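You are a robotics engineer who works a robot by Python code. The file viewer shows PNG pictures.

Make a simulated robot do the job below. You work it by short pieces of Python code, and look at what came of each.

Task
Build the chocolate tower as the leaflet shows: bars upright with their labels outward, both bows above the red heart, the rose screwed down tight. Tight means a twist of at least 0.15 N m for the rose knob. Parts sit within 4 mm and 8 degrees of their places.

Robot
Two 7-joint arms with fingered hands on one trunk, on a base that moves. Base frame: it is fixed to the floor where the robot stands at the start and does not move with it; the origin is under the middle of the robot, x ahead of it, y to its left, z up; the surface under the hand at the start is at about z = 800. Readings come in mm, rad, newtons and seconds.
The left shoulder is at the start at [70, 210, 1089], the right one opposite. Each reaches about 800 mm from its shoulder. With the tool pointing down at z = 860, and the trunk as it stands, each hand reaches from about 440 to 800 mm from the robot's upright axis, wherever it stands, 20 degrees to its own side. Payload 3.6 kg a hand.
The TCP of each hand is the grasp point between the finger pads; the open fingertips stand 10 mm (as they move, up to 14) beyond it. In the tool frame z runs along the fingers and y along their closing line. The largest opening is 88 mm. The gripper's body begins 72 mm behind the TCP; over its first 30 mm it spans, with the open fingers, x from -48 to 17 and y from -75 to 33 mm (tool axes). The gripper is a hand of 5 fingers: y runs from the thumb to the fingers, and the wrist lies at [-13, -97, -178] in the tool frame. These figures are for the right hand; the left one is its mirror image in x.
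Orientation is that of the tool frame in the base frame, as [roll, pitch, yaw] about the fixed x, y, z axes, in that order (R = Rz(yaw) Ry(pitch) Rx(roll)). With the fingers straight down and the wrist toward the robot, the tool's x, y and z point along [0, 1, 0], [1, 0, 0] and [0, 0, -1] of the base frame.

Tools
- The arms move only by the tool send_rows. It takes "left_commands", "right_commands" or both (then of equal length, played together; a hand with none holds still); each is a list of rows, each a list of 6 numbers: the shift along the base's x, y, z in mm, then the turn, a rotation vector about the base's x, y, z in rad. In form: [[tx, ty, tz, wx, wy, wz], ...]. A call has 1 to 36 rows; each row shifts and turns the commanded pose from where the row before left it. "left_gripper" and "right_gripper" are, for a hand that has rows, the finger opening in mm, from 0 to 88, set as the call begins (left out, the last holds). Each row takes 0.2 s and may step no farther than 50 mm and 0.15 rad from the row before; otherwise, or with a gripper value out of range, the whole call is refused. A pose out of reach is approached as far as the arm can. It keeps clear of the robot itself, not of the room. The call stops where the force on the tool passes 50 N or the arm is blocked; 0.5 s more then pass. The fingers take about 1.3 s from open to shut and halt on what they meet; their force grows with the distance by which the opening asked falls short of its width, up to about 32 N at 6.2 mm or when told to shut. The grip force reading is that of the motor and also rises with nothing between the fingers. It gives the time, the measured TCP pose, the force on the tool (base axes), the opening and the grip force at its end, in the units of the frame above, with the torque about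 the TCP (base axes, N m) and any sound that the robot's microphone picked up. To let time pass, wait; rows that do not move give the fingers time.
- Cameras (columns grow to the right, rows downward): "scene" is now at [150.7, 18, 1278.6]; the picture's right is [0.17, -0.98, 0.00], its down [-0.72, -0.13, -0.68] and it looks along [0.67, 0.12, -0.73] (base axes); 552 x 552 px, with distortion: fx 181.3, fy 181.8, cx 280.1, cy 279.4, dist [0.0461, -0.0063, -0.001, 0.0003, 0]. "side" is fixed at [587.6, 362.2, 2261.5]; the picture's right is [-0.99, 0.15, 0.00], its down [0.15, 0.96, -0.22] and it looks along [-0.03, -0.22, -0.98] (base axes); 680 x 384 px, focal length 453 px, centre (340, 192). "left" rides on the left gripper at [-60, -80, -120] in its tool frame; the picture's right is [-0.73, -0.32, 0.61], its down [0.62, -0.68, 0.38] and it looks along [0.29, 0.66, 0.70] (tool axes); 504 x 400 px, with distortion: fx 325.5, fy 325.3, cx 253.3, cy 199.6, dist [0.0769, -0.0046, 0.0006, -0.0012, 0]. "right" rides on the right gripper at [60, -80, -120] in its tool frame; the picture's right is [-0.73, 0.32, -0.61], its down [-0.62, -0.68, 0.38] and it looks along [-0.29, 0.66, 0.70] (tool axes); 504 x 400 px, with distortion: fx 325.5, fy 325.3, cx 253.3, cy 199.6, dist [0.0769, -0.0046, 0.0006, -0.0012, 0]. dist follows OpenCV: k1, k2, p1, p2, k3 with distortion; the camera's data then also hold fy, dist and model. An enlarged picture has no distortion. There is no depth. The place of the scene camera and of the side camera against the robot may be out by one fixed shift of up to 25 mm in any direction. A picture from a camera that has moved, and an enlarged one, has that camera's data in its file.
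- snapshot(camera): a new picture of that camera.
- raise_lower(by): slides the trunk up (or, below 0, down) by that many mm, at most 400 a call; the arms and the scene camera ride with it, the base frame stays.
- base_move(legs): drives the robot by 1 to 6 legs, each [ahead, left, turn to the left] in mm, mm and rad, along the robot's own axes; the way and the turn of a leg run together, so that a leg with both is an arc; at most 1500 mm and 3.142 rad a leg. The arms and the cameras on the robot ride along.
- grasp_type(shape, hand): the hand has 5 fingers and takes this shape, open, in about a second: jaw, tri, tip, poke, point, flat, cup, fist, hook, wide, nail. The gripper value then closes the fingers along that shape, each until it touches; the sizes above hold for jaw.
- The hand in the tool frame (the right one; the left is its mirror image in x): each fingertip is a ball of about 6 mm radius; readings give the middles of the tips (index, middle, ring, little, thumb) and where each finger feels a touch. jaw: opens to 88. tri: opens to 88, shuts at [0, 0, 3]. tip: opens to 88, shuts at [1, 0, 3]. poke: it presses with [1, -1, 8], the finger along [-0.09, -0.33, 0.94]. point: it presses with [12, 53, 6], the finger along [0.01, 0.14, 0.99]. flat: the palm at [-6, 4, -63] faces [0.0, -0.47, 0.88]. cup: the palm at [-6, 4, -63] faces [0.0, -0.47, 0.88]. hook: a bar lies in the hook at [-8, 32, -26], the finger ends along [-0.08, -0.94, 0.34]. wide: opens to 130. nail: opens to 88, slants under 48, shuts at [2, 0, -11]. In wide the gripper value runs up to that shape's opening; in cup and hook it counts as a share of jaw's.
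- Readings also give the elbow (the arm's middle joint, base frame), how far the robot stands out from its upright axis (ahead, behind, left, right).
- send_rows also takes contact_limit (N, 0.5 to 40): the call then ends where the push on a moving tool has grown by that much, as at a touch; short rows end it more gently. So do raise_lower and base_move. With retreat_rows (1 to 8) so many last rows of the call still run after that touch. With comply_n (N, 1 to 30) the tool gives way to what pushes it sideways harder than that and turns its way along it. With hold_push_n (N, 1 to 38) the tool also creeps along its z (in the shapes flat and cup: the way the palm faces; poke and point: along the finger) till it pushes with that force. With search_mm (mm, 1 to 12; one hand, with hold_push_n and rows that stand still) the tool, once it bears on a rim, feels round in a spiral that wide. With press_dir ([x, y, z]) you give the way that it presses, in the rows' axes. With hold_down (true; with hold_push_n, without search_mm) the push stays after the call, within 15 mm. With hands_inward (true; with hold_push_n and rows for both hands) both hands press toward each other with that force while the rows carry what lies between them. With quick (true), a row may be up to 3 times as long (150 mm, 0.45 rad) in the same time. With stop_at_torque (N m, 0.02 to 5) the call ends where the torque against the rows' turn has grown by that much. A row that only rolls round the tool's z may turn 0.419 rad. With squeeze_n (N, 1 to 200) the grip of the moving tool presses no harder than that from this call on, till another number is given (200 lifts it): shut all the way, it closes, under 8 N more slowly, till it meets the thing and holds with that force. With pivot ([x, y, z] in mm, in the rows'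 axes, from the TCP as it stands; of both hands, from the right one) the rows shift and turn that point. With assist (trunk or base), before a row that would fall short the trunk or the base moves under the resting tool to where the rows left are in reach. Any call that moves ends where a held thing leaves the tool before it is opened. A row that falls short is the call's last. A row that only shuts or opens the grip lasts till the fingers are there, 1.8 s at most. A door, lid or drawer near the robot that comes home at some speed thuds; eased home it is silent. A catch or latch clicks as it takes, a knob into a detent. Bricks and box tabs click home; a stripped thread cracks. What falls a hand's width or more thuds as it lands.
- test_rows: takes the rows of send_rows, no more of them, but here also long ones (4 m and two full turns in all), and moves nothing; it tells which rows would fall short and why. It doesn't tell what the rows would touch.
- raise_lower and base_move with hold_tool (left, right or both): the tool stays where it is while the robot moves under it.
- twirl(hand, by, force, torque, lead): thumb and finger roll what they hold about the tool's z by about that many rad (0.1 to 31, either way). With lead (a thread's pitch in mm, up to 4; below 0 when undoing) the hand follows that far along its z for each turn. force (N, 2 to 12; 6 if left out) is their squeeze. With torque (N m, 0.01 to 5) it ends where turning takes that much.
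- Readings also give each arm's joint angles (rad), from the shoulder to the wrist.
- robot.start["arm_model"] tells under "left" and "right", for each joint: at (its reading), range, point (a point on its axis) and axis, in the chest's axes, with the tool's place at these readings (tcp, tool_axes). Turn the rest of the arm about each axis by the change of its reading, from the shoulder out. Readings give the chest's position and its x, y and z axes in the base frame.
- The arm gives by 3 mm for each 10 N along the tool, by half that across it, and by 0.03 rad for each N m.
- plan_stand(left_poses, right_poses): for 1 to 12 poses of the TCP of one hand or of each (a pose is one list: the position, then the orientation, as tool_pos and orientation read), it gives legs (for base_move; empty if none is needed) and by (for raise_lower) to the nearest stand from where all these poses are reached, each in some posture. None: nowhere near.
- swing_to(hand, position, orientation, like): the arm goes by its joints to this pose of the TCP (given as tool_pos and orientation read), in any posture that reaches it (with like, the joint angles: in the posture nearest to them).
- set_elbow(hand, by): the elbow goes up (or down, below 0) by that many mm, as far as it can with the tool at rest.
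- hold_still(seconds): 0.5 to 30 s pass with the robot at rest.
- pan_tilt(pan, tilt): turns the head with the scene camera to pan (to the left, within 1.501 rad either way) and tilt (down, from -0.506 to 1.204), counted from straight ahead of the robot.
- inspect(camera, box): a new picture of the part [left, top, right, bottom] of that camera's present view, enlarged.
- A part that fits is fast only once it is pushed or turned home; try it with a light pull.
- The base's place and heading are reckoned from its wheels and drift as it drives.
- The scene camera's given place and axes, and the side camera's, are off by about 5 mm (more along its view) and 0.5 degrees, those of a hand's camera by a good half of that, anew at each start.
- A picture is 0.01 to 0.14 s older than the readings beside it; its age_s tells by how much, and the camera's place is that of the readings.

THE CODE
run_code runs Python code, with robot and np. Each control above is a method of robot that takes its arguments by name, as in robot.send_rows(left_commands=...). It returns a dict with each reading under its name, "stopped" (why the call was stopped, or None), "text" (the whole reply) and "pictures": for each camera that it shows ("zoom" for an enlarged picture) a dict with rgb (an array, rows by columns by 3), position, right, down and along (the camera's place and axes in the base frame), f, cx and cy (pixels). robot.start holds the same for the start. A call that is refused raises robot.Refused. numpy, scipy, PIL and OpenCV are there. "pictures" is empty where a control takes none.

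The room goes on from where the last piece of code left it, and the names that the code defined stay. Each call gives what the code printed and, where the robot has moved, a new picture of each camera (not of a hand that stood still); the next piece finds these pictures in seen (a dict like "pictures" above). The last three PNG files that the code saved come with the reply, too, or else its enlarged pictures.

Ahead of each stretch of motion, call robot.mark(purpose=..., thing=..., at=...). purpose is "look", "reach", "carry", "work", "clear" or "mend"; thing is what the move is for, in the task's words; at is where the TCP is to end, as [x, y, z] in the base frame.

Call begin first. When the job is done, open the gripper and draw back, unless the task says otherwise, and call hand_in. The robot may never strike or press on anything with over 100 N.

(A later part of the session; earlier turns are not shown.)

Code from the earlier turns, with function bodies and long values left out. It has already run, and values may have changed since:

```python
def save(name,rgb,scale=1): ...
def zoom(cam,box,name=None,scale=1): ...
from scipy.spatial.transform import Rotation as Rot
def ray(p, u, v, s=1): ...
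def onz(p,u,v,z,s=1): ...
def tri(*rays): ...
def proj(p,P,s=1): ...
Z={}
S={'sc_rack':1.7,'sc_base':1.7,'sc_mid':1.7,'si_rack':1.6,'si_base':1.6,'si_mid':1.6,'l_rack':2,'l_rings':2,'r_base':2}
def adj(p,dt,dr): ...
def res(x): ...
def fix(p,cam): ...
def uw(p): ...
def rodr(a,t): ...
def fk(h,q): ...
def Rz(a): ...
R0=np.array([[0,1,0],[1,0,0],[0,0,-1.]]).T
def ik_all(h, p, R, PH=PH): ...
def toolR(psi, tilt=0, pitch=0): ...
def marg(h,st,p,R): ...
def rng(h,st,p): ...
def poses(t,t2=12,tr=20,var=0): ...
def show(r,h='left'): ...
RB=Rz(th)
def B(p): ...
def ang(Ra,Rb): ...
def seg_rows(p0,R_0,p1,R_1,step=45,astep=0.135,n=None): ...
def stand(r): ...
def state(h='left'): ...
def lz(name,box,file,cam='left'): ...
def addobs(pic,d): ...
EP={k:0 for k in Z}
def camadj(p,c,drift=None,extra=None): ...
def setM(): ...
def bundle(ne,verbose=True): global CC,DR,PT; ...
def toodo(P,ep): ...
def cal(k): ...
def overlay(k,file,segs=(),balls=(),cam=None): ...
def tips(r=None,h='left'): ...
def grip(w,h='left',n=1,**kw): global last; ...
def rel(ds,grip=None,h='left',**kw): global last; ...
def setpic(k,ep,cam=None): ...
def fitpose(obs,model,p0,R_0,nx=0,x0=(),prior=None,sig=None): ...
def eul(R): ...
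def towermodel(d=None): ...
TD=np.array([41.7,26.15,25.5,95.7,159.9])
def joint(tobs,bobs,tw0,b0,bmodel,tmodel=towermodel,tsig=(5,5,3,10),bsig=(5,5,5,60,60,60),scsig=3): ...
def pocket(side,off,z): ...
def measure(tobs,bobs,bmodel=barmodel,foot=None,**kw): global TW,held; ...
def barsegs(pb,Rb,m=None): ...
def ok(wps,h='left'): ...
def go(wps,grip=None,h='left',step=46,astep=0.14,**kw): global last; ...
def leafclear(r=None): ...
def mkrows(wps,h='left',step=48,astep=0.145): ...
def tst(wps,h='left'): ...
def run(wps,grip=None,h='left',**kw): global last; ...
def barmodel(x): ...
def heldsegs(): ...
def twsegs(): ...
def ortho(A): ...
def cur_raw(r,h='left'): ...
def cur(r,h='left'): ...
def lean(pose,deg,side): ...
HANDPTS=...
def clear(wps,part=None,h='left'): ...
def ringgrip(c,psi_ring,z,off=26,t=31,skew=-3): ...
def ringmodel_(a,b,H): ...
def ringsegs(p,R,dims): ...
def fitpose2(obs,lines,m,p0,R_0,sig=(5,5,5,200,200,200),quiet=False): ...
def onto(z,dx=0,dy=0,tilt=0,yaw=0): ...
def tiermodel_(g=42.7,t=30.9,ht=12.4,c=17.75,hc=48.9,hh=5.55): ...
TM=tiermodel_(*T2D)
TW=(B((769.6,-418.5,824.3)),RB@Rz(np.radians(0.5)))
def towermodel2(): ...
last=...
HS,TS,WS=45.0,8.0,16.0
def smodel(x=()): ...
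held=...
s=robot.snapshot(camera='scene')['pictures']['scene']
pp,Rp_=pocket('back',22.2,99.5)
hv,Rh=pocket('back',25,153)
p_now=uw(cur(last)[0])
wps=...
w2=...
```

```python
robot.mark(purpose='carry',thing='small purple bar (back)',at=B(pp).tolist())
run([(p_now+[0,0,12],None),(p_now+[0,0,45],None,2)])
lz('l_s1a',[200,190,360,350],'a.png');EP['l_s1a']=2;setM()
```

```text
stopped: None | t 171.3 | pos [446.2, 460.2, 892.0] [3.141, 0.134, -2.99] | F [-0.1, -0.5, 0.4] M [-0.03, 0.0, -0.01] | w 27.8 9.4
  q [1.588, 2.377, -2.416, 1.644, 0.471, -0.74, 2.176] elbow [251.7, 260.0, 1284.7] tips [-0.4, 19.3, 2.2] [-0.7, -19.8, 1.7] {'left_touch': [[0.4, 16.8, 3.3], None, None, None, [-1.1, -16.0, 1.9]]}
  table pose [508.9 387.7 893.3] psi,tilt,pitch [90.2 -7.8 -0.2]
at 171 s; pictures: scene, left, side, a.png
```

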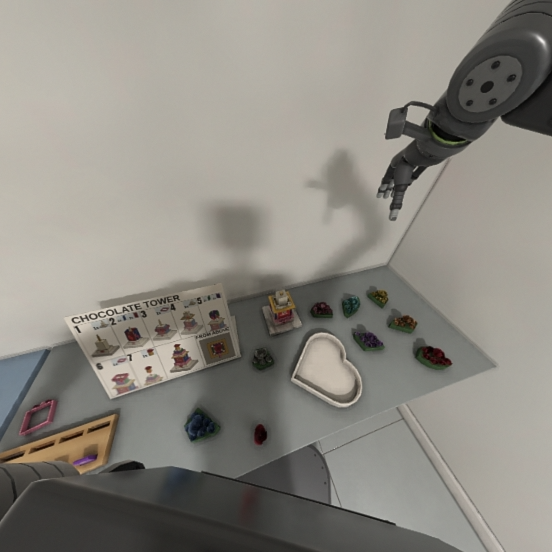

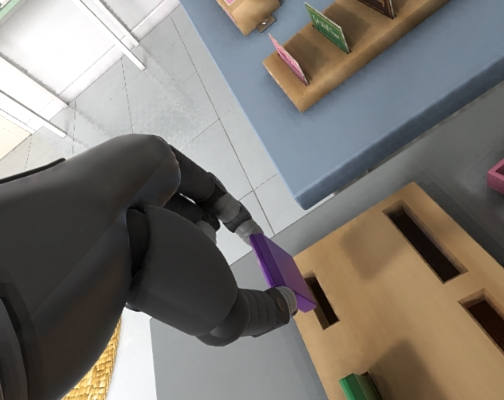

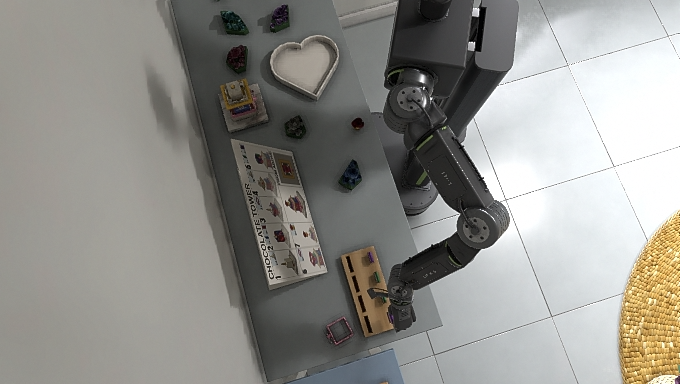

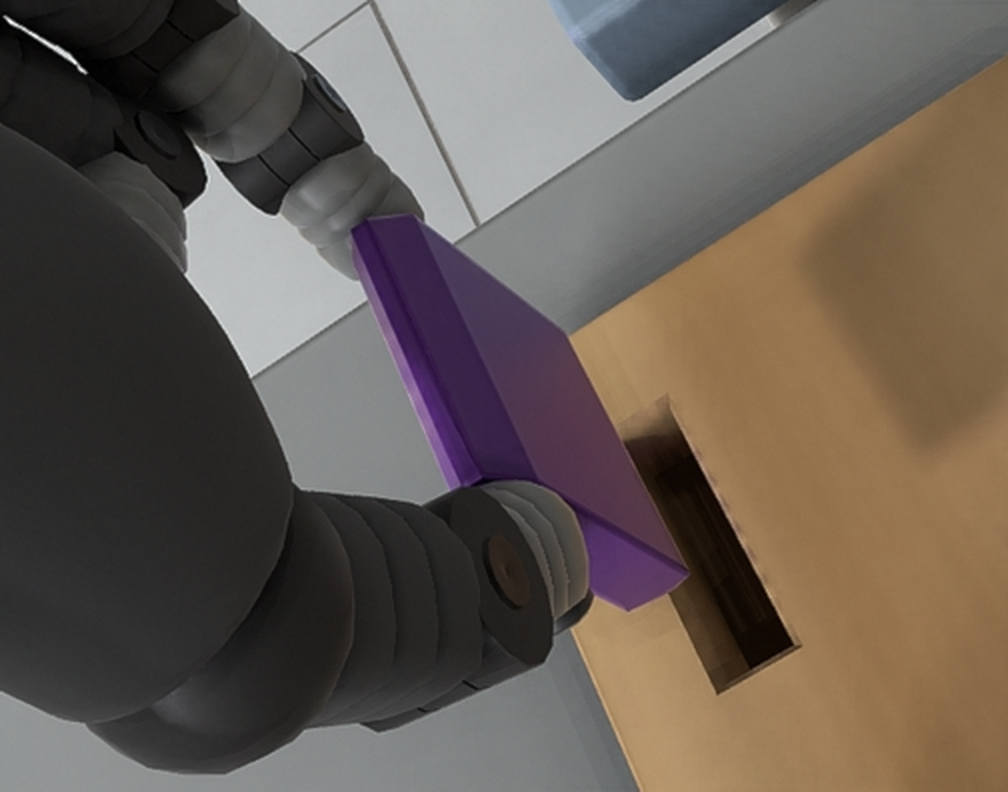

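```python
o_s1a=dict(botRb=(687,574),botR=(629,610),botLb=(567,333),cbL=(416,216),bkL=(367,219),rgL=(352,229),bkR=(483,478))
p,R=cur(last);Rb0=R@held[1];pb0=p+R@held[0]+Rb0@[-4,0,HS]
pb,Rb_,x=fitpose({'l_s1a':o_s1a},smodel,pb0,Rb0,x0=[45.],sig=(3,3,3,100,100,100));print(uw(pb),eul(Rb_),uw(pb0))
w3=w2[2:]
if tst(w3) and clear(w3,[[0,0,0]])>20:
    run(w3);print(leafclear())
    lz('l_s1b',[200,190,380,370],'a.png');EP['l_s1b']=2
    k='sc_s1b';Z[k]=zoom('scene',[250,262,320,332],'c.png',1.7);S[k]=1.7;EP[k]=2;setM()
```

```text
fit rms 0.85 max 2.28 x [43.07]
[505.5 388.1 895. ] [0.13, -0.04, 1.56] [505.4 387.7 897.3]
28 every row is in reach
leaflet clearance (29.9, array([ 678., -227., 1005.]), 5)
stopped: None | t 178.1 | pos [849.1, -299.5, 1019.4] [3.14, 0.134, 0.163] | F [-0.1, -0.3, -0.6] M [0.01, 0.0, -0.04] | w 26.9 10.3
  q [1.211, 0.525, -1.288, 1.162, 1.703, -1.03, -0.578] elbow [670.0, 17.2, 1214.8] tips [-0.4, 19.3, 2.2] [-0.1, -20.1, 1.4] {'left_touch': [[-0.4, 15.8, 2.6], None, None, None, [0.3, -16.0, 1.9]]}
  table pose [ 796.3 -420.9 1019.3] psi,tilt,pitch [-89.2  -7.8  -0.3]
136.7
at 178 s; pictures: scene, left, side, a.png, c.png
```

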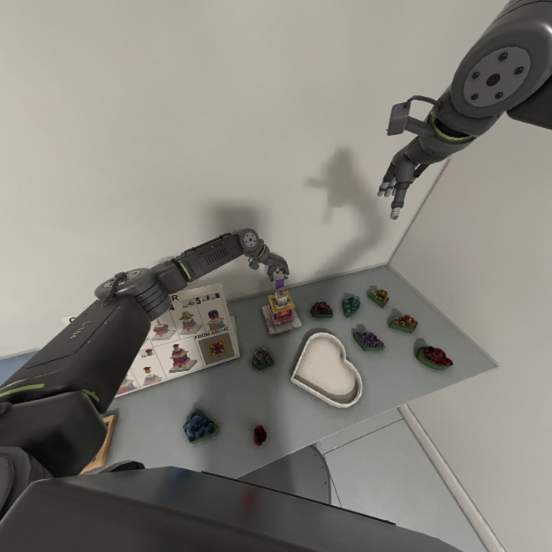

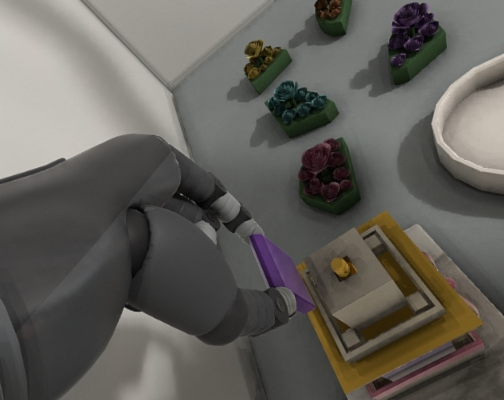

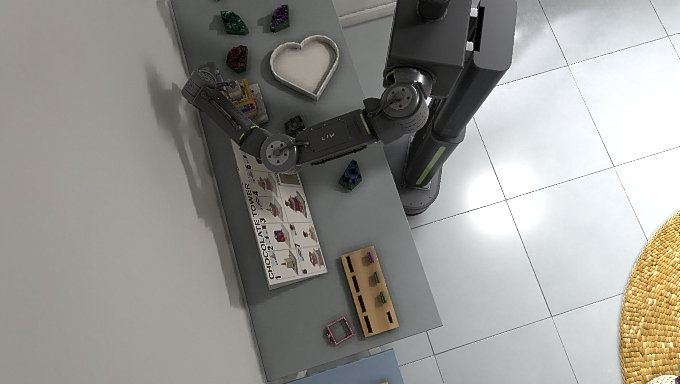

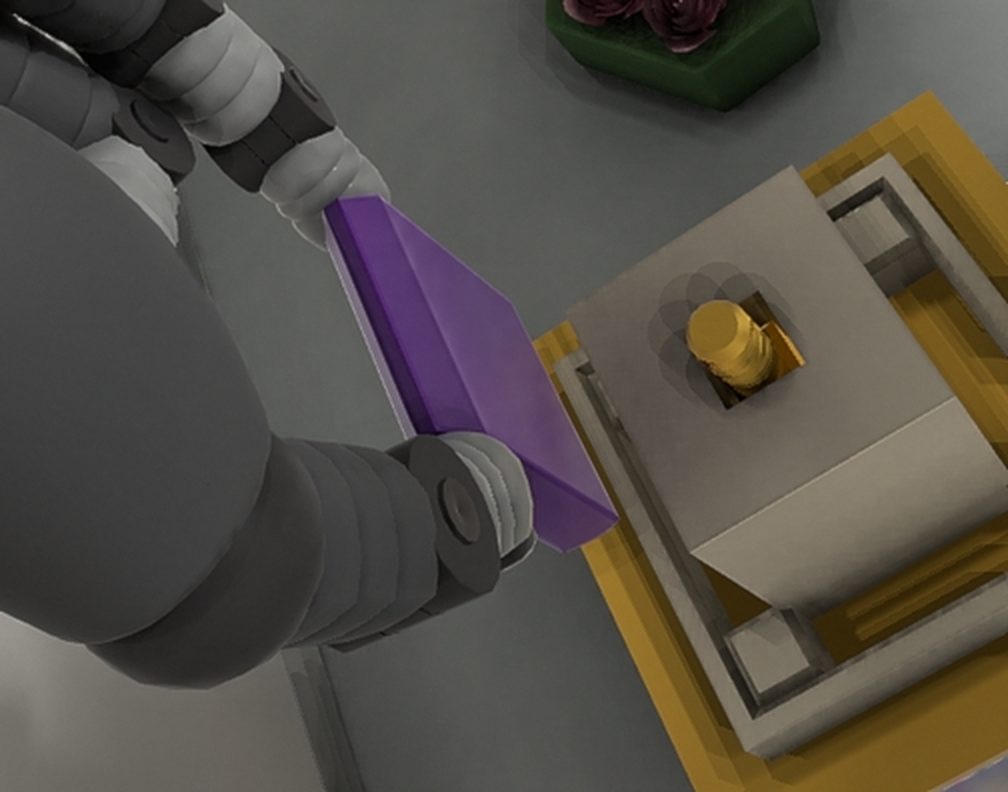

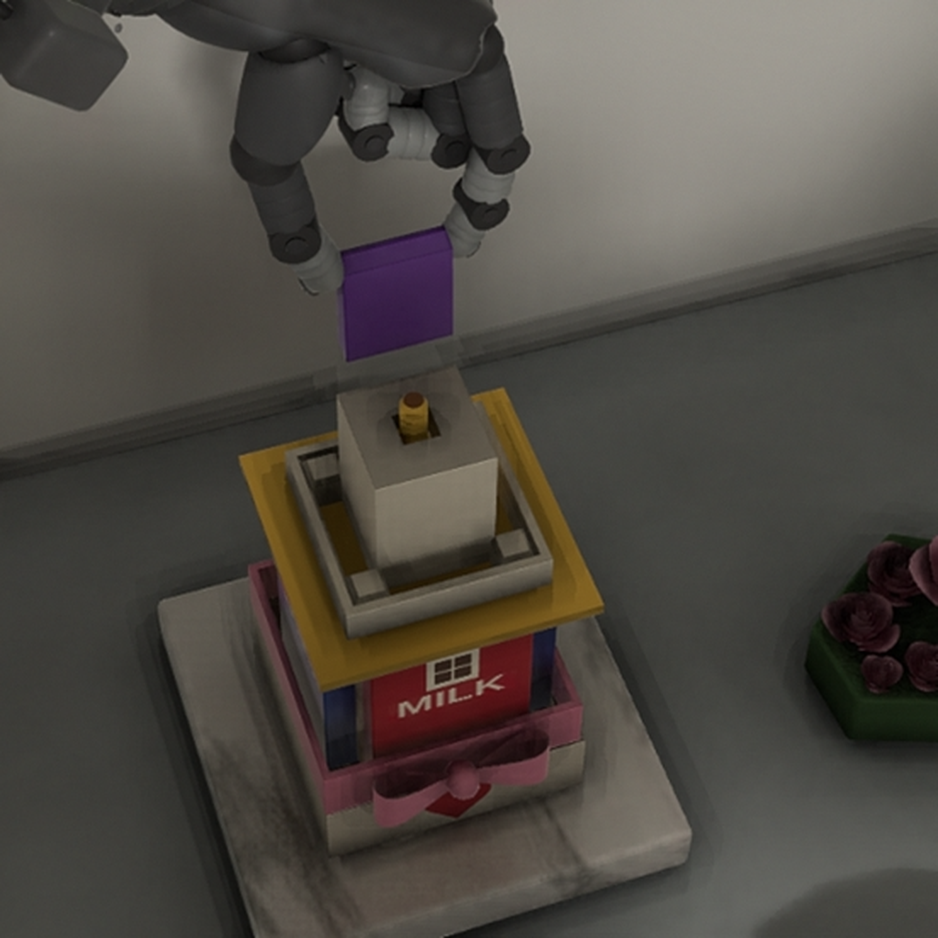

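```python
TWbase=(TW[0].copy(),TW[1].copy())
def tiermodel():
    m={k:(v[0],v[1],v[2]+99.5) for k,v in TM.items()};m['rodtip']=(0,0,159.9);return m
tob={'l_s1b':dict(cFR=(792,165),cBR=(566,315),cBL=(691,553),cFL=(953,398),tFR=(889,152),tBR=(553,363),tBL=(749,751),gFR=(929,91),gBR=(532,343)),
     'sc_s1b':dict(cBL=(337,394),cBR=(457,369),cFR=(496,457),cFL=(376,489),tBL=(286,451),tFL=(347,610),tFR=(551,559),gBL=(239,456),gBR=(503,389),gFR=(603,606),gFL=(326,684))}
bob={'l_s1b':dict(botLb=(511,301),botRb=(617,520),botR=(566,552),cbL=(382,197),bkL=(339,198),rgL=(326,208)),
     'sc_s1b':dict(botRb=(347,360),botLb=(454,333),cbR=(344,277),cbL=(451,249),rgL=(443,227))}
h0=held;TW0=TW
for H_ in (41,43,45):
    HS=H_;TW=TW0;held=(h0[0]+h0[1]@[0,0,45-H_],h0[1]);print('H',H_)
    measure(tob,bob,bmodel=smodel,tmodel=tiermodel,foot=[4,0,-HS],tsig=(5,5,3,50))
```

```text
H 41
  l_s1b {'cFR': [0.1, 0.2], 'cBR': [-0.0, -0.6], 'cBL': [0.0, -0.4], 'cFL': [0.3, -0.3], 'tFR': [0.2, 0.3], 'tBR': [0.2, 0.3], 'tBL': [-0.5, -0.4], 'gFR': [0.3, 0.3], 'gBR': [-6.0, 4.2]}
  sc_s1b {'cBL': [0.3, 0.2], 'cBR': [-0.5, -1.2], 'cFR': [0.2, -0.0], 'cFL': [-0.0, -0.0], 'tBL': [0.2, -0.0], 'tFL': [0.2, 1.2], 'tFR': [0.2, -0.3], 'gBL': [0.4, 0.3], 'gBR': [0.0, 0.0], 'gFR': [-0.2, -0.4], 'gFL': [-1.4, -0.1]}
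  l_s1b {'botLb': [-0.1, -0.1], 'botRb': [0.4, 0.0], 'botR': [-0.4, 0.2], 'cbL': [-0.4, -0.4], 'bkL': [0.3, 0.2], 'rgL': [0.1, 0.1]}
  sc_s1b {'botRb': [0.1, 0.6], 'botLb': [-0.1, 0.2], 'cbR': [-0.2, -0.2], 'cbL': [0.3, -0.2], 'rgL': [0.1, -0.1]}
tower [ 769.9 -418.6  824.4] [0.73, 0.0, 0.0] | part [ 799.4 -419.9 1022.6] [-179.32, 0.73, 1.17] | scene shift [-0.   1.4  0.9]
foot in tool [ 4.7 -0.4 37.5] foot in tower [ 25.9  -2.5 157.2] top in tower [ 25.4  -1.7 198.1]
H 43
  l_s1b {'cFR': [0.2, 0.2], 'cBR': [0.1, -0.6], 'cBL': [0.0, -0.4], 'cFL': [0.3, -0.3], 'tFR': [0.2, 0.4], 'tBR': [0.2, 0.3], 'tBL': [-0.5, -0.5], 'gFR': [0.3, 0.4], 'gBR': [-5.9, 4.2]}
  sc_s1b {'cBL': [0.3, 0.2], 'cBR': [-0.5, -1.2], 'cFR': [0.1, -0.0], 'cFL': [-0.1, -0.0], 'tBL': [0.2, -0.0], 'tFL': [0.2, 1.2], 'tFR': [0.1, -0.3], 'gBL': [0.4, 0.3], 'gBR': [-0.0, -0.0], 'gFR': [-0.2, -0.4], 'gFL': [-1.5, -0.1]}
  l_s1b {'botLb': [-0.1, 0.1], 'botRb': [0.3, 0.1], 'botR': [-0.4, 0.2], 'cbL': [-0.5, -0.5], 'bkL': [0.3, 0.1], 'rgL': [0.1, 0.0]}
  sc_s1b {'botRb': [0.6, 1.3], 'botLb': [0.3, 0.6], 'cbR': [-0.4, -0.1], 'cbL': [0.1, -0.4], 'rgL': [-0.2, -0.3]}
tower [ 769.9 -418.7  824.1] [0.73, 0.0, 0.0] | part [ 799.3 -419.8 1022.6] [-179.54, 1.57, 2.38] | scene shift [-0.1  1.3  0.8]
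foot in tool [ 5.5  0.5 39.4] foot in tower [ 26.5  -3.2 155.5] top in tower [ 25.3  -1.4 198.4]
H 45
  l_s1b {'cFR': [0.2, 0.3], 'cBR': [0.1, -0.6], 'cBL': [0.1, -0.5], 'cFL': [0.3, -0.3], 'tFR': [0.1, 0.4], 'tBR': [0.3, 0.3], 'tBL': [-0.4, -0.6], 'gFR': [0.3, 0.4], 'gBR': [-5.9, 4.2]}
  sc_s1b {'cBL': [0.3, 0.2], 'cBR': [-0.5, -1.2], 'cFR': [0.1, -0.0], 'cFL': [-0.1, -0.1], 'tBL': [0.2, -0.0], 'tFL': [0.1, 1.1], 'tFR': [0.1, -0.3], 'gBL': [0.4, 0.3], 'gBR': [-0.0, -0.0], 'gFR': [-0.2, -0.4], 'gFL': [-1.5, -0.1]}
  l_s1b {'botLb': [-0.1, 0.3], 'botRb': [0.3, 0.2], 'botR': [-0.4, 0.2], 'cbL': [-0.5, -0.6], 'bkL': [0.3, 0.0], 'rgL': [0.1, -0.1]}
  sc_s1b {'botRb': [1.2, 2.0], 'botLb': [0.8, 1.1], 'cbR': [-0.5, 0.0], 'cbL': [-0.1, -0.6], 'rgL': [-0.3, -0.5]}
tower [ 769.9 -418.8  823.9] [0.73, 0.0, 0.0] | part [ 799.2 -419.7 1022.7] [-179.72, 2.28, 3.5] | scene shift [-0.2  1.2  0.7]
foot in tool [ 6.3  1.3 41.2] foot in tower [ 27.   -4.  153.7] top in tower [ 25.3  -1.2 198.6]
at 178 s; pictures: none, as the robot has not moved
```

```python
del tob['l_s1b']['gBR'];del tob['sc_s1b']['gFL']
for H_ in (39,40,41):
    HS=H_;TW=TW0;held=(h0[0]+h0[1]@[0,0,45-H_],h0[1]);print('H',H_)
    measure(tob,bob,bmodel=smodel,tmodel=tiermodel,foot=[4,0,-HS],tsig=(5,5,3,50))
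# inner features of the tray from the hand picture
q=cal('l_s1b')
for n,uv,z in [('rim in BL',(752,714),112.07),('rim in FR',(884,176),112.07),('post BL',(724,635),110.5),('post BL',(775,607),110.5),('post BL',(812,660),110.5),('post BL',(760,695),110.5),('rim in BR',(575,367),112.07)]:
    P=onz(q,*uv,TW[0][2]+z,2);print(n,TW[1].T@(P-TW[0]))
```

```text
H 39
  l_s1b {'cFR': [0.1, 0.2], 'cBR': [-0.2, -0.5], 'cBL': [-0.1, -0.2], 'cFL': [0.3, -0.2], 'tFR': [0.1, 0.3], 'tBR': [-0.0, 0.4], 'tBL': [-0.5, -0.1], 'gFR': [0.2, 0.3]}
  sc_s1b {'cBL': [0.2, 0.2], 'cBR': [-0.6, -1.3], 'cFR': [0.1, -0.0], 'cFL': [-0.1, 0.0], 'tBL': [0.0, 0.0], 'tFL': [0.1, 1.3], 'tFR': [0.2, -0.3], 'gBL': [0.2, 0.4], 'gBR': [-0.1, -0.0], 'gFR': [-0.1, -0.4]}
  l_s1b {'botLb': [-0.1, -0.3], 'botRb': [0.4, -0.2], 'botR': [-0.4, 0.2], 'cbL': [-0.4, -0.3], 'bkL': [0.3, 0.3], 'rgL': [0.1, 0.2]}
  sc_s1b {'botRb': [-0.4, -0.1], 'botLb': [-0.5, -0.1], 'cbR': [0.0, -0.2], 'cbL': [0.4, 0.2], 'rgL': [0.3, 0.2]}
tower [ 770.  -418.3  825. ] [0.8, 0.0, 0.0] | part [ 799.4 -419.9 1022.7] [-179.02, -0.22, -0.1] | scene shift [0.6 1.5 0.7]
foot in tool [ 3.7 -1.3 35.4] foot in tower [ 25.2  -1.9 158.7] top in tower [ 25.4  -2.  197.7]
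H 40
  l_s1b {'cFR': [0.1, 0.2], 'cBR': [-0.1, -0.5], 'cBL': [-0.0, -0.2], 'cFL': [0.3, -0.2], 'tFR': [0.1, 0.4], 'tBR': [0.0, 0.4], 'tBL': [-0.5, -0.1], 'gFR': [0.2, 0.3]}
  sc_s1b {'cBL': [0.2, 0.2], 'cBR': [-0.6, -1.3], 'cFR': [0.1, -0.1], 'cFL': [-0.1, -0.0], 'tBL': [0.0, -0.0], 'tFL': [0.1, 1.2], 'tFR': [0.2, -0.3], 'gBL': [0.2, 0.3], 'gBR': [-0.1, -0.1], 'gFR': [-0.2, -0.4]}
  l_s1b {'botLb': [-0.1, -0.2], 'botRb': [0.4, -0.1], 'botR': [-0.4, 0.2], 'cbL': [-0.4, -0.4], 'bkL': [0.3, 0.2], 'rgL': [0.1, 0.2]}
  sc_s1b {'botRb': [-0.1, 0.3], 'botLb': [-0.3, 0.1], 'cbR': [-0.1, -0.1], 'cbL': [0.3, 0.0], 'rgL': [0.2, 0.1]}
tower [ 770.  -418.3  824.8] [0.8, 0.0, 0.0] | part [ 799.3 -419.8 1022.7] [-179.19, 0.28, 0.57] | scene shift [0.5 1.5 0.6]
foot in tool [ 4.2 -0.9 36.4] foot in tower [ 25.6  -2.3 157.9] top in tower [ 25.4  -1.9 197.9]
H 41
  l_s1b {'cFR': [0.1, 0.2], 'cBR': [-0.1, -0.5], 'cBL': [-0.0, -0.2], 'cFL': [0.3, -0.2], 'tFR': [0.1, 0.4], 'tBR': [0.1, 0.4], 'tBL': [-0.5, -0.2], 'gFR': [0.2, 0.4]}
  sc_s1b {'cBL': [0.2, 0.2], 'cBR': [-0.6, -1.3], 'cFR': [0.1, -0.1], 'cFL': [-0.1, -0.0], 'tBL': [0.0, -0.0], 'tFL': [0.1, 1.2], 'tFR': [0.1, -0.3], 'gBL': [0.2, 0.3], 'gBR': [-0.1, -0.1], 'gFR': [-0.2, -0.4]}
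  l_s1b {'botLb': [-0.1, -0.1], 'botRb': [0.4, 0.0], 'botR': [-0.4, 0.2], 'cbL': [-0.4, -0.4], 'bkL': [0.3, 0.1], 'rgL': [0.1, 0.1]}
  sc_s1b {'botRb': [0.1, 0.6], 'botLb': [-0.1, 0.3], 'cbR': [-0.2, -0.1], 'cbL': [0.3, -0.1], 'rgL': [0.1, -0.1]}
tower [ 770.  -418.4  824.6] [0.8, 0.0, 0.0] | part [ 799.3 -419.8 1022.7] [-179.33, 0.74, 1.22] | scene shift [0.5 1.4 0.5]
foot in tool [ 4.6 -0.4 37.3] foot in tower [ 25.8  -2.6 157. ] top in tower [ 25.3  -1.8 198. ]
rim in BL [ 27.8  27.4 112.1]
rim in FR [-28.2 -28.2 112.1]
post BL [ 26.6  16.6 110.5]
post BL [ 18.4  16.7 110.5]
post BL [ 17.5  24.8 110.5]
post BL [ 26.   25.5 110.5]
rim in BR [ 27.7 -28.6 112.1]
at 178 s; pictures: none, as the robot has not moved
```

```python
HS=40;TW=TW0;held=(h0[0]+h0[1]@[0,0,5],h0[1])
measure(tob,bob,bmodel=smodel,tmodel=tiermodel,foot=[4,0,-HS],tsig=(5,5,3,50))
def pocket2(side,off,z,lean=0,lat=0):
    a_=dict(front=0,right=90,back=180,left=-90)[side];Rp=TW[1]@Rz(np.radians(a_))
    foot=TW[0]+Rp@[-off,lat,z];Rt=Rp@Rot.from_euler('y',-lean,degrees=True).as_matrix()@held[1].T
    return uw(foot-Rt@held[0]),RB.T@Rt
a=pocket2('back',24.5,146,1);b=pocket2('back',23.8,117,1);print(a[0],b[0],pocket2('back',23.8,117,0)[0])
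run([a,(b[0],b[1],2)],contact_limit=3)
lz('l_s1c',[200,190,380,370],'a.png');EP['l_s1c']=2
k='sc_s1c';Z[k]=zoom('scene',[255,272,305,322],'c.png',1.7);S[k]=1.7;EP[k]=2;setM()
```

```text
l_s1b {'cFR': [0.1, 0.2], 'cBR': [-0.1, -0.5], 'cBL': [-0.0, -0.2], 'cFL': [0.3, -0.2], 'tFR': [0.1, 0.4], 'tBR': [0.0, 0.4], 'tBL': [-0.5, -0.1], 'gFR': [0.2, 0.3]}
  sc_s1b {'cBL': [0.2, 0.2], 'cBR': [-0.6, -1.3], 'cFR': [0.1, -0.1], 'cFL': [-0.1, -0.0], 'tBL': [0.0, -0.0], 'tFL': [0.1, 1.2], 'tFR': [0.2, -0.3], 'gBL': [0.2, 0.3], 'gBR': [-0.1, -0.1], 'gFR': [-0.2, -0.4]}
  l_s1b {'botLb': [-0.1, -0.2], 'botRb': [0.4, -0.1], 'botR': [-0.4, 0.2], 'cbL': [-0.4, -0.4], 'bkL': [0.3, 0.2], 'rgL': [0.1, 0.2]}
  sc_s1b {'botRb': [-0.1, 0.3], 'botLb': [-0.3, 0.1], 'cbR': [-0.1, -0.1], 'cbL': [0.3, 0.0], 'rgL': [0.2, 0.1]}
tower [ 770.  -418.3  824.8] [0.8, 0.0, 0.0] | part [ 799.3 -419.8 1022.7] [-179.19, 0.28, 0.57] | scene shift [0.5 1.5 0.6]
foot in tool [ 4.2 -0.9 36.4] foot in tower [ 25.6  -2.3 157.9] top in tower [ 25.4  -1.9 197.9]
[ 796.1 -419.  1007.4] [ 795.4 -419.   978.4] [ 794.7 -419.   978.4]
stopped: None | t 180.8 | pos [848.8, -298.4, 978.1] [-3.139, 0.151, 0.161] | F [0.1, -0.1, -0.6] M [0.01, -0.01, 0.03] | w 26.9 9.8
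  q [1.141, 0.49, -1.278, 1.079, 1.707, -1.0, -0.658] elbow [662.4, 7.2, 1193.4] tips [-0.4, 19.3, 2.2] [-0.1, -20.1, 1.4] {'left_touch': [[0.2, 16.4, 2.8], None, None, None, [0.0, -16.5, 1.6]]}
  table pose [ 795.7 -418.2  978.1] psi,tilt,pitch [-89.2  -8.8   0.1]
at 181 s; pictures: scene, left, side, a.png, c.png
```

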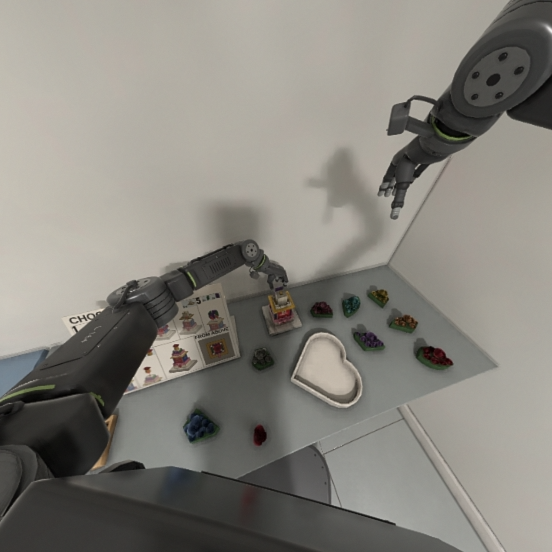

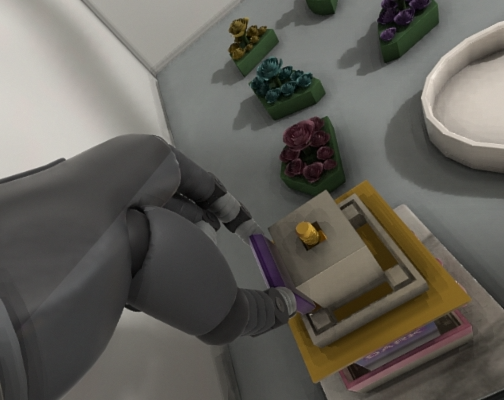

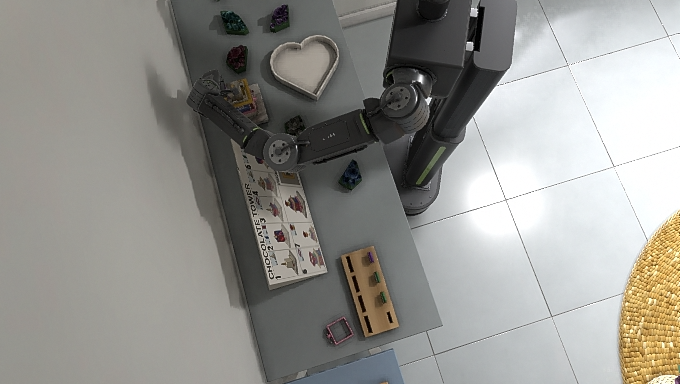

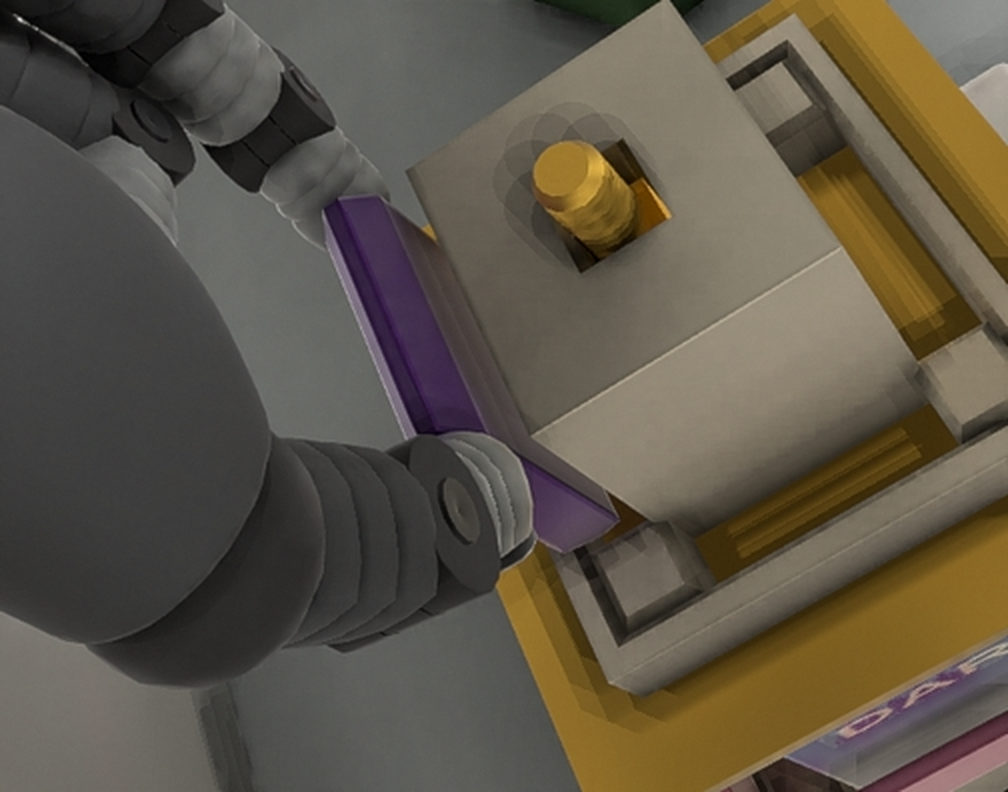

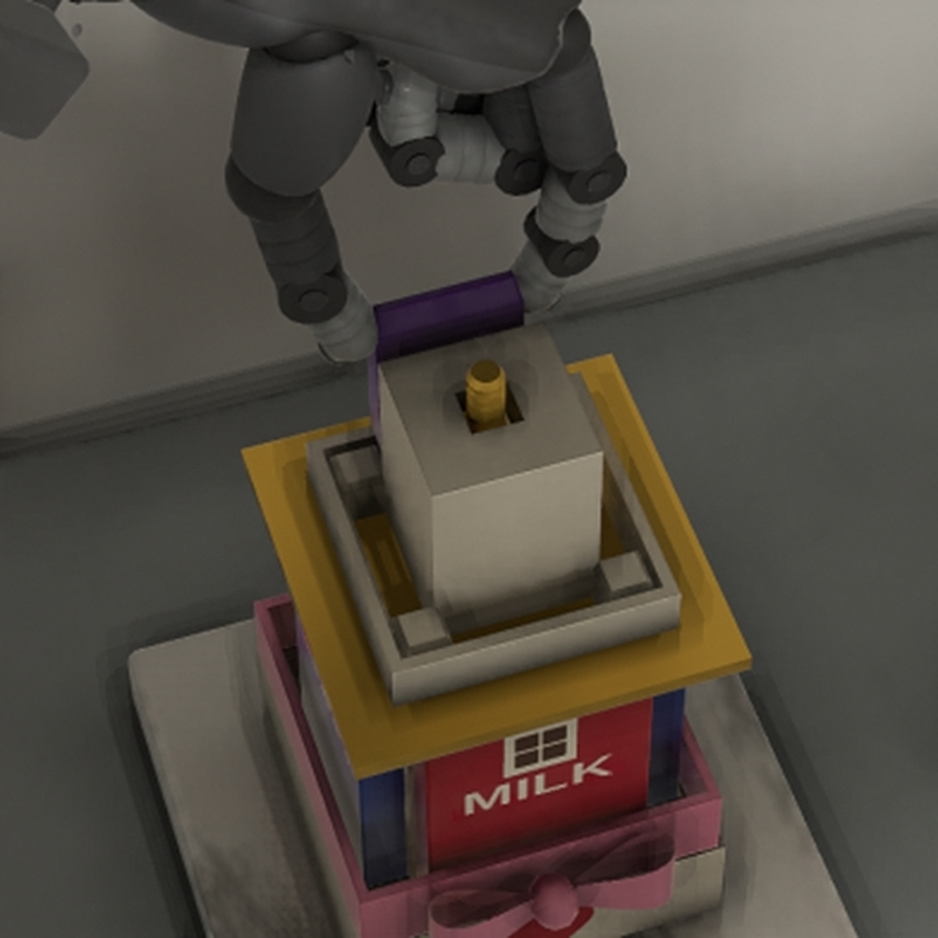

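```python
tob={'l_s1c':dict(cBR=(406,171),cBL=(530,436),cFL=(840,248),tFR=(795,14),tBL=(612,682)),
     'sc_s1c':dict(cBL=(378,362),cFR=(602,452),cFL=(433,494),tBL=(306,443),tFL=(392,672),tFR=(679,595),gBL=(242,449),gBR=(612,354),gFR=(751,658))}
bob={'l_s1c':dict(botRb=(617,520),botR=(566,552),cbL=(382,197),bkL=(339,198),rgL=(326,208)),
     'sc_s1c':dict(rgR=(374,306),rgL=(511,271),cbL=(523,300))}
measure(tob,bob,bmodel=smodel,tmodel=tiermodel,foot=[4,0,-HS],tsig=(3,3,3,15),bsig=(1,1,1,10,10,10))
```

```text
l_s1c {'cBR': [0.1, 0.1], 'cBL': [0.1, -0.0], 'cFL': [0.2, -0.1], 'tFR': [-0.0, 0.1], 'tBL': [-0.4, -0.1]}
  sc_s1c {'cBL': [0.3, 0.1], 'cFR': [-0.0, -0.3], 'cFL': [-0.2, 0.2], 'tBL': [0.2, -0.3], 'tFL': [0.0, -0.1], 'tFR': [0.0, -0.5], 'gBL': [-0.1, 0.3], 'gBR': [-0.2, 0.2], 'gFR': [-0.1, 0.1]}
  l_s1c {'botRb': [0.4, -0.1], 'botR': [-0.4, 0.2], 'cbL': [-0.5, -0.4], 'bkL': [0.2, 0.2], 'rgL': [0.0, 0.1]}
  sc_s1c {'rgR': [-0.2, 0.1], 'rgL': [0.2, 0.0], 'cbL': [0.1, 0.1]}
tower [ 770.1 -418.9  824.7] [0.65, 0.0, 0.0] | part [ 798.8 -417.1  981.6] [-179.27, -0.76, 0.13] | scene shift [ 2.6  0.8 -2. ]
foot in tool [ 4.1 -0.9 36.2] foot in tower [ 24.2   1.4 117. ] top in tower [ 24.7   1.5 156.9]
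at 181 s; pictures: none, as the robot has not moved
```

```python
rel([(-1.4,-1.3,-1.5),(0,0,-8),(0,0,-7),(0,0,-3)],contact_limit=3)
lz('l_s1d',[200,170,380,350],'a.png');EP['l_s1d']=2
k='sc_s1d';Z[k]=zoom('scene',[255,272,305,322],'c.png',1.7);S[k]=1.7;EP[k]=2;setM()
p,R=cur(last);print(TW[1].T@(p+R@held[0]-TW[0]))
```

```text
stopped: stopped in row 4 (left hand): the force on the tool changed by as much as was asked; the commanded pose now lies on the row's line, as far along as the tool got | t 182.5 | pos [845.5, -298.3, 963.7] [-3.139, 0.153, 0.165] | F [0.2, 0.3, 2.1] M [-0.01, 0.0, 0.0] | w 27.1 10.0
  q [1.119, 0.478, -1.274, 1.061, 1.698, -0.986, -0.674] elbow [658.4, 7.2, 1191.1] tips [-0.4, 19.3, 2.2] [-0.1, -20.1, 1.4] {'left_touch': [[0.3, 15.8, 2.6], None, None, None, [0.2, -16.5, 1.6]]}
  table pose [ 793.7 -419.3  964.8] psi,tilt,pitch [-89.2  -8.8   0.1]
[ 22.1   0.3 103.7]
at 182 s; pictures: scene, left, side, a.png, c.png
```

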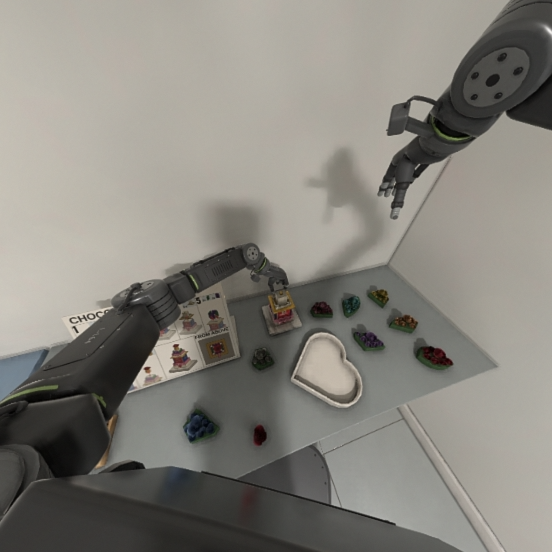

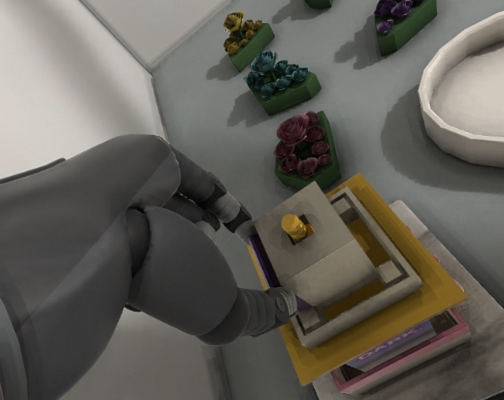

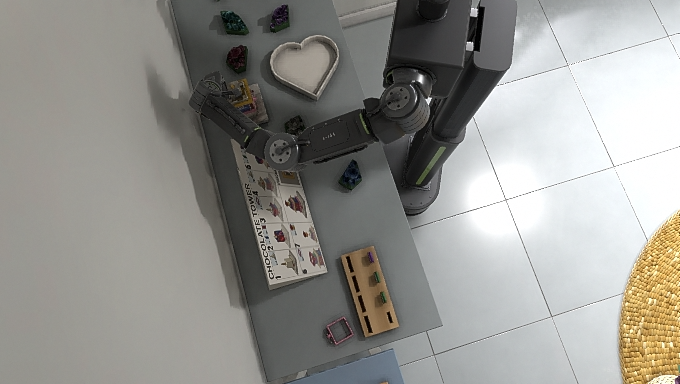

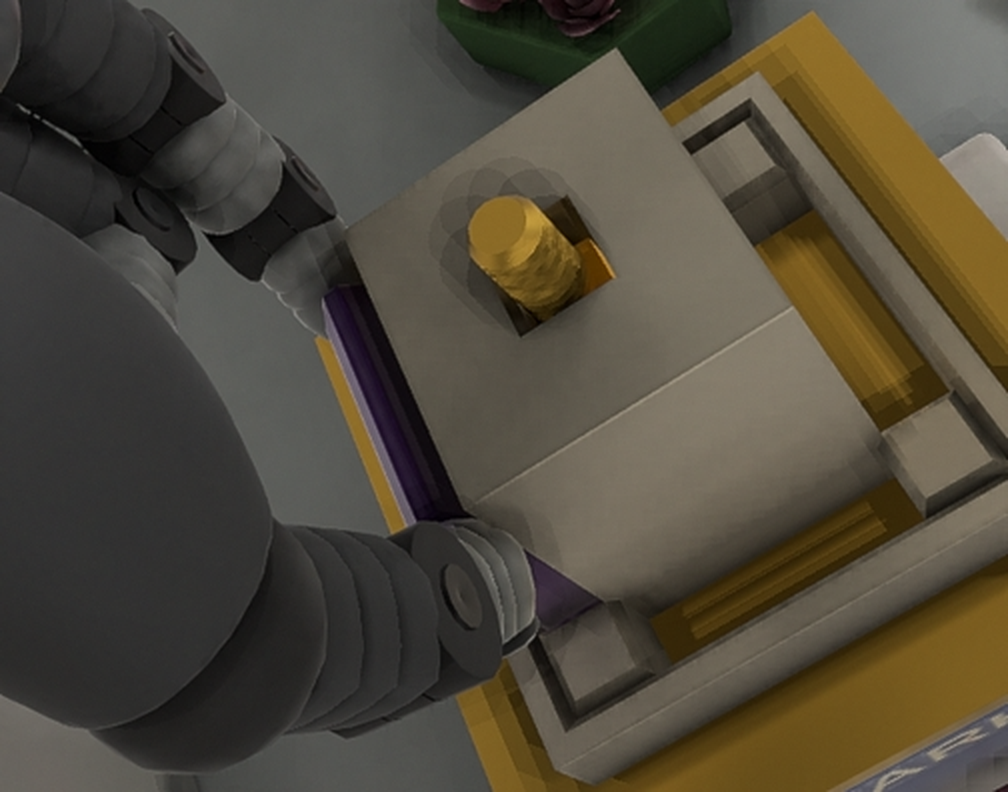

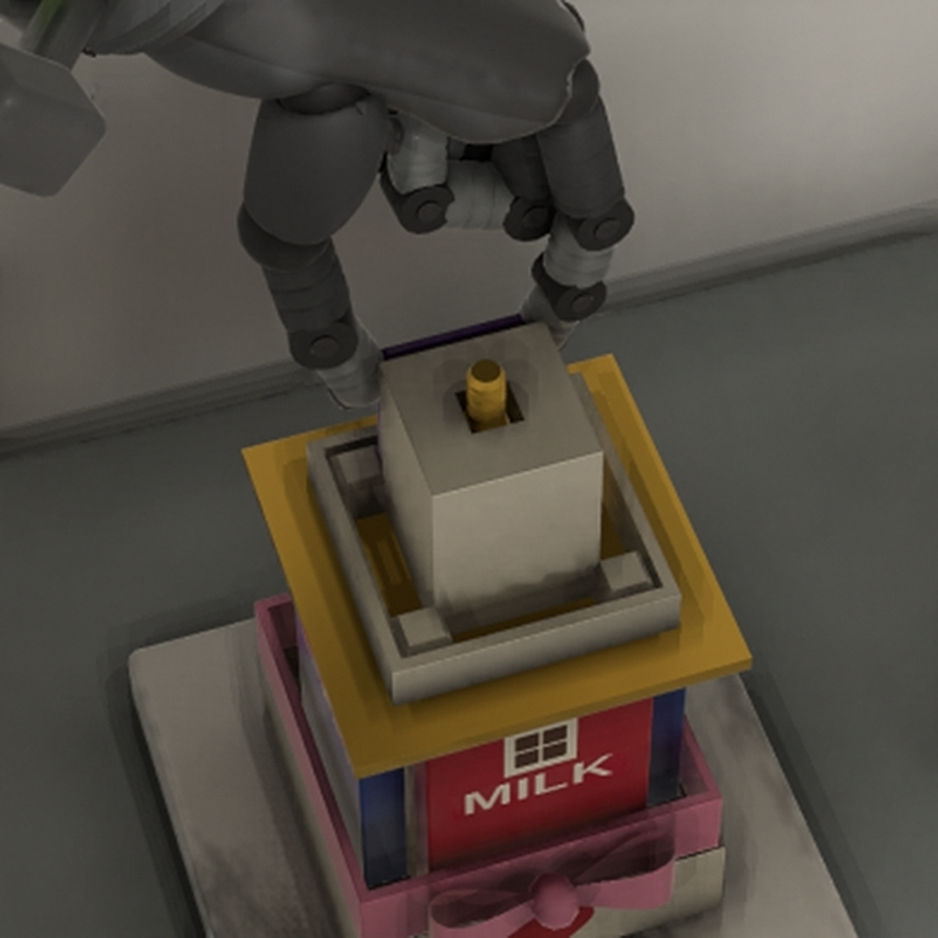

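```python
tob={'l_s1d':dict(cFR=(617,49),cBR=(346,233),cBL=(468,506),cFL=(793,307),tFR=(757,71),tBL=(561,768),gFR=(810,11)),
     'sc_s1d':dict(cBL=(378,362),cFR=(602,452),cFL=(433,494),tBL=(306,443),tFL=(392,672),tFR=(679,595),gBL=(242,449),gBR=(612,354),gFR=(751,658))}
bob={'l_s1d':dict(bkL=(338,287),rgL=(324,297)),'sc_s1d':dict(rgR=(382,350),rgL=(519,314))}
measure(tob,bob,bmodel=smodel,tmodel=tiermodel,foot=[4,0,-HS],tsig=(3,3,3,15),bsig=(1,1,1,10,10,10))
zoom('left',[290,215,400,325],'a.png',2);zoom('left',[220,200,310,290],'b.png',2);
print(last['text'][:700])
```

```text
l_s1d {'cFR': [0.0, -0.0], 'cBR': [-0.1, -0.1], 'cBL': [-0.1, 0.1], 'cFL': [0.1, -0.2], 'tFR': [0.1, 0.2], 'tBL': [-0.4, -0.1], 'gFR': [0.4, 0.4]}
  sc_s1d {'cBL': [0.2, 0.3], 'cFR': [-0.0, -0.3], 'cFL': [-0.1, 0.3], 'tBL': [0.1, -0.1], 'tFL': [0.2, -0.1], 'tFR': [0.1, -0.6], 'gBL': [-0.1, 0.5], 'gBR': [-0.4, 0.2], 'gFR': [-0.1, -0.1]}
  l_s1d {'bkL': [0.1, 0.0], 'rgL': [0.0, -0.0]}
  sc_s1d {'rgR': [0.0, -0.1], 'rgL': [0.0, -0.0]}
tower [ 770.1 -419.1  823.5] [0.86, 0.0, 0.0] | part [ 797.  -418.3  968.5] [-179.13, -0.85, 0.24] | scene shift [ 2.3  0.5 -2.6]
foot in tool [ 4.3 -0.7 36. ] foot in tower [ 22.4   0.2 105. ] top in tower [ 23.    0.4 145. ]
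clock: 182.5
left_tool_pos: [845.5, -298.3, 963.7]
left_orientation: [-3.139, 0.153, 0.165]
left_wrist_force: [0.2, 0.3, 2.1]
left_moment: [-0.01, 0.0, 0.0]
left_gripper_width: 27.1
left_gripper_force: 10.0
left_shape: tip
left_fingertips: [[-0.4, 19.3, 2.2], [8.0, -1.8, -49.1], [21.5, -4.5, -54.6], [30.9, -4.2, -59.3], [-0.1, -20.1, 1.4]]
left_touch: [[0.3, 15.8, 2.6], -, -, -, [0.2, -16.5, 1.6]]
left_joint angles: [1.119, 0.478, -1.274, 1.061, 1.698, -0.986, -0.674]
left_elbow: [658.4, 7.2, 1191.1]
right_tool_pos: [722.5, -503.5, 1344.0]
right_orientation: [-3.137, 0.002, 1.246]
right_wrist_force: [-0.8, -1.1, 0.1]
right_moment: [0.0, 0.0, -0.04]
right_gripper_width: 87.6
right_gripper_for
at 182 s; pictures: a.png, b.png
```

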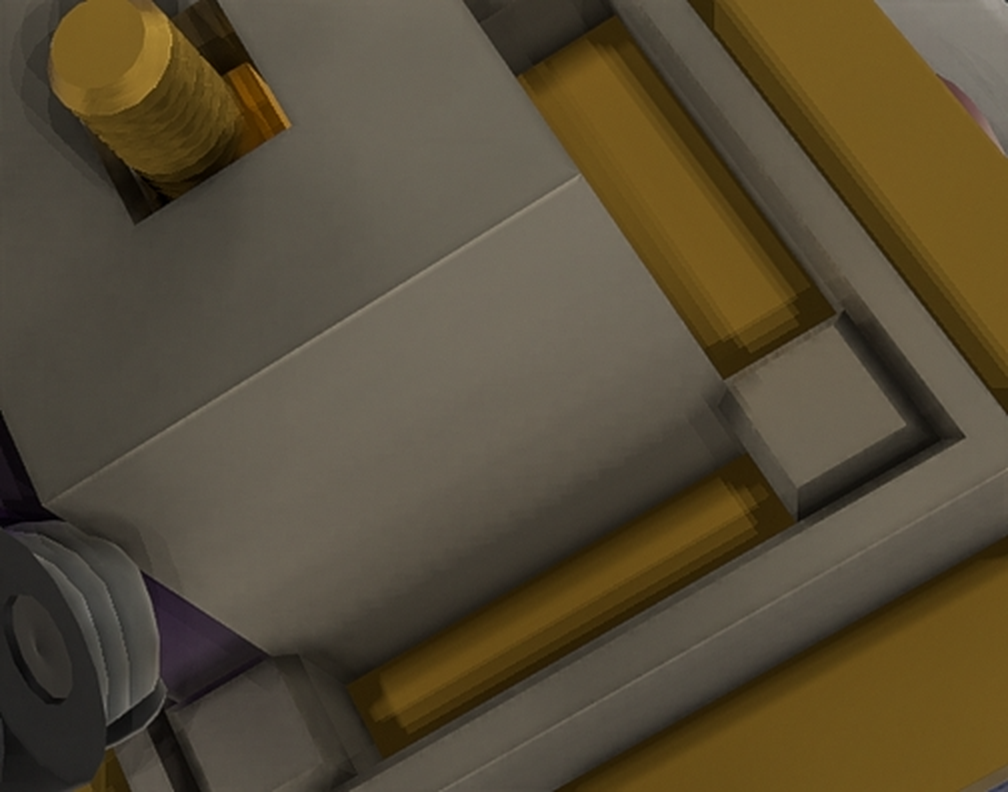

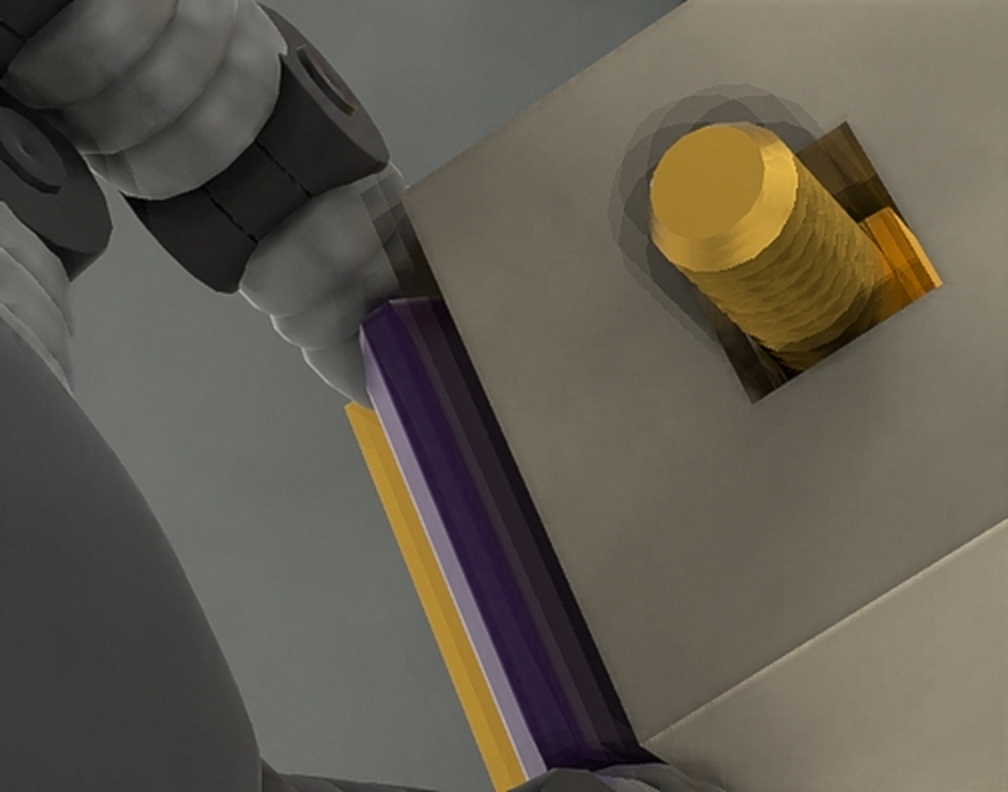

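```python
lz('l_s1e',[290,215,400,325],'a.png');EP['l_s1e']=2;setM();q=cal('l_s1e')
def onplane(q,uv,ax,val,s=2):
    o,d=ray(q,*uv,s);o=TW[1].T@(o-TW[0]);d=TW[1].T@d;return o+d*(val-o[ax])/d[ax]
for uv in [(348,685),(750,457),(300,656),(724,381),(580,175),(47,505)]:
    print(uv,onplane(q,uv,1,17.72))
print('floor front pocket, post FR/rim',onplane(q,(614,15),0,-28.1))
print('post top', onplane(q,(837,316),0,-28.1), onplane(q,(797,486),1,28.1))
```

```text
(348, 685) [16.6 17.7 99.7]
(750, 457) [-16.3  17.7  98.5]
(300, 656) [ 16.9  17.7 109.1]
(724, 381) [-17.7  17.7 112.8]
(580, 175) [-17.5  17.7 148.4]
(47, 505) [ 17.9  17.7 148.3]
floor front pocket, post FR/rim [-28.1 -28.6  78.7]
post top [-28.1   3.8  76.6] [-17.7  28.1 119.3]
at 182 s; pictures: a.png
```

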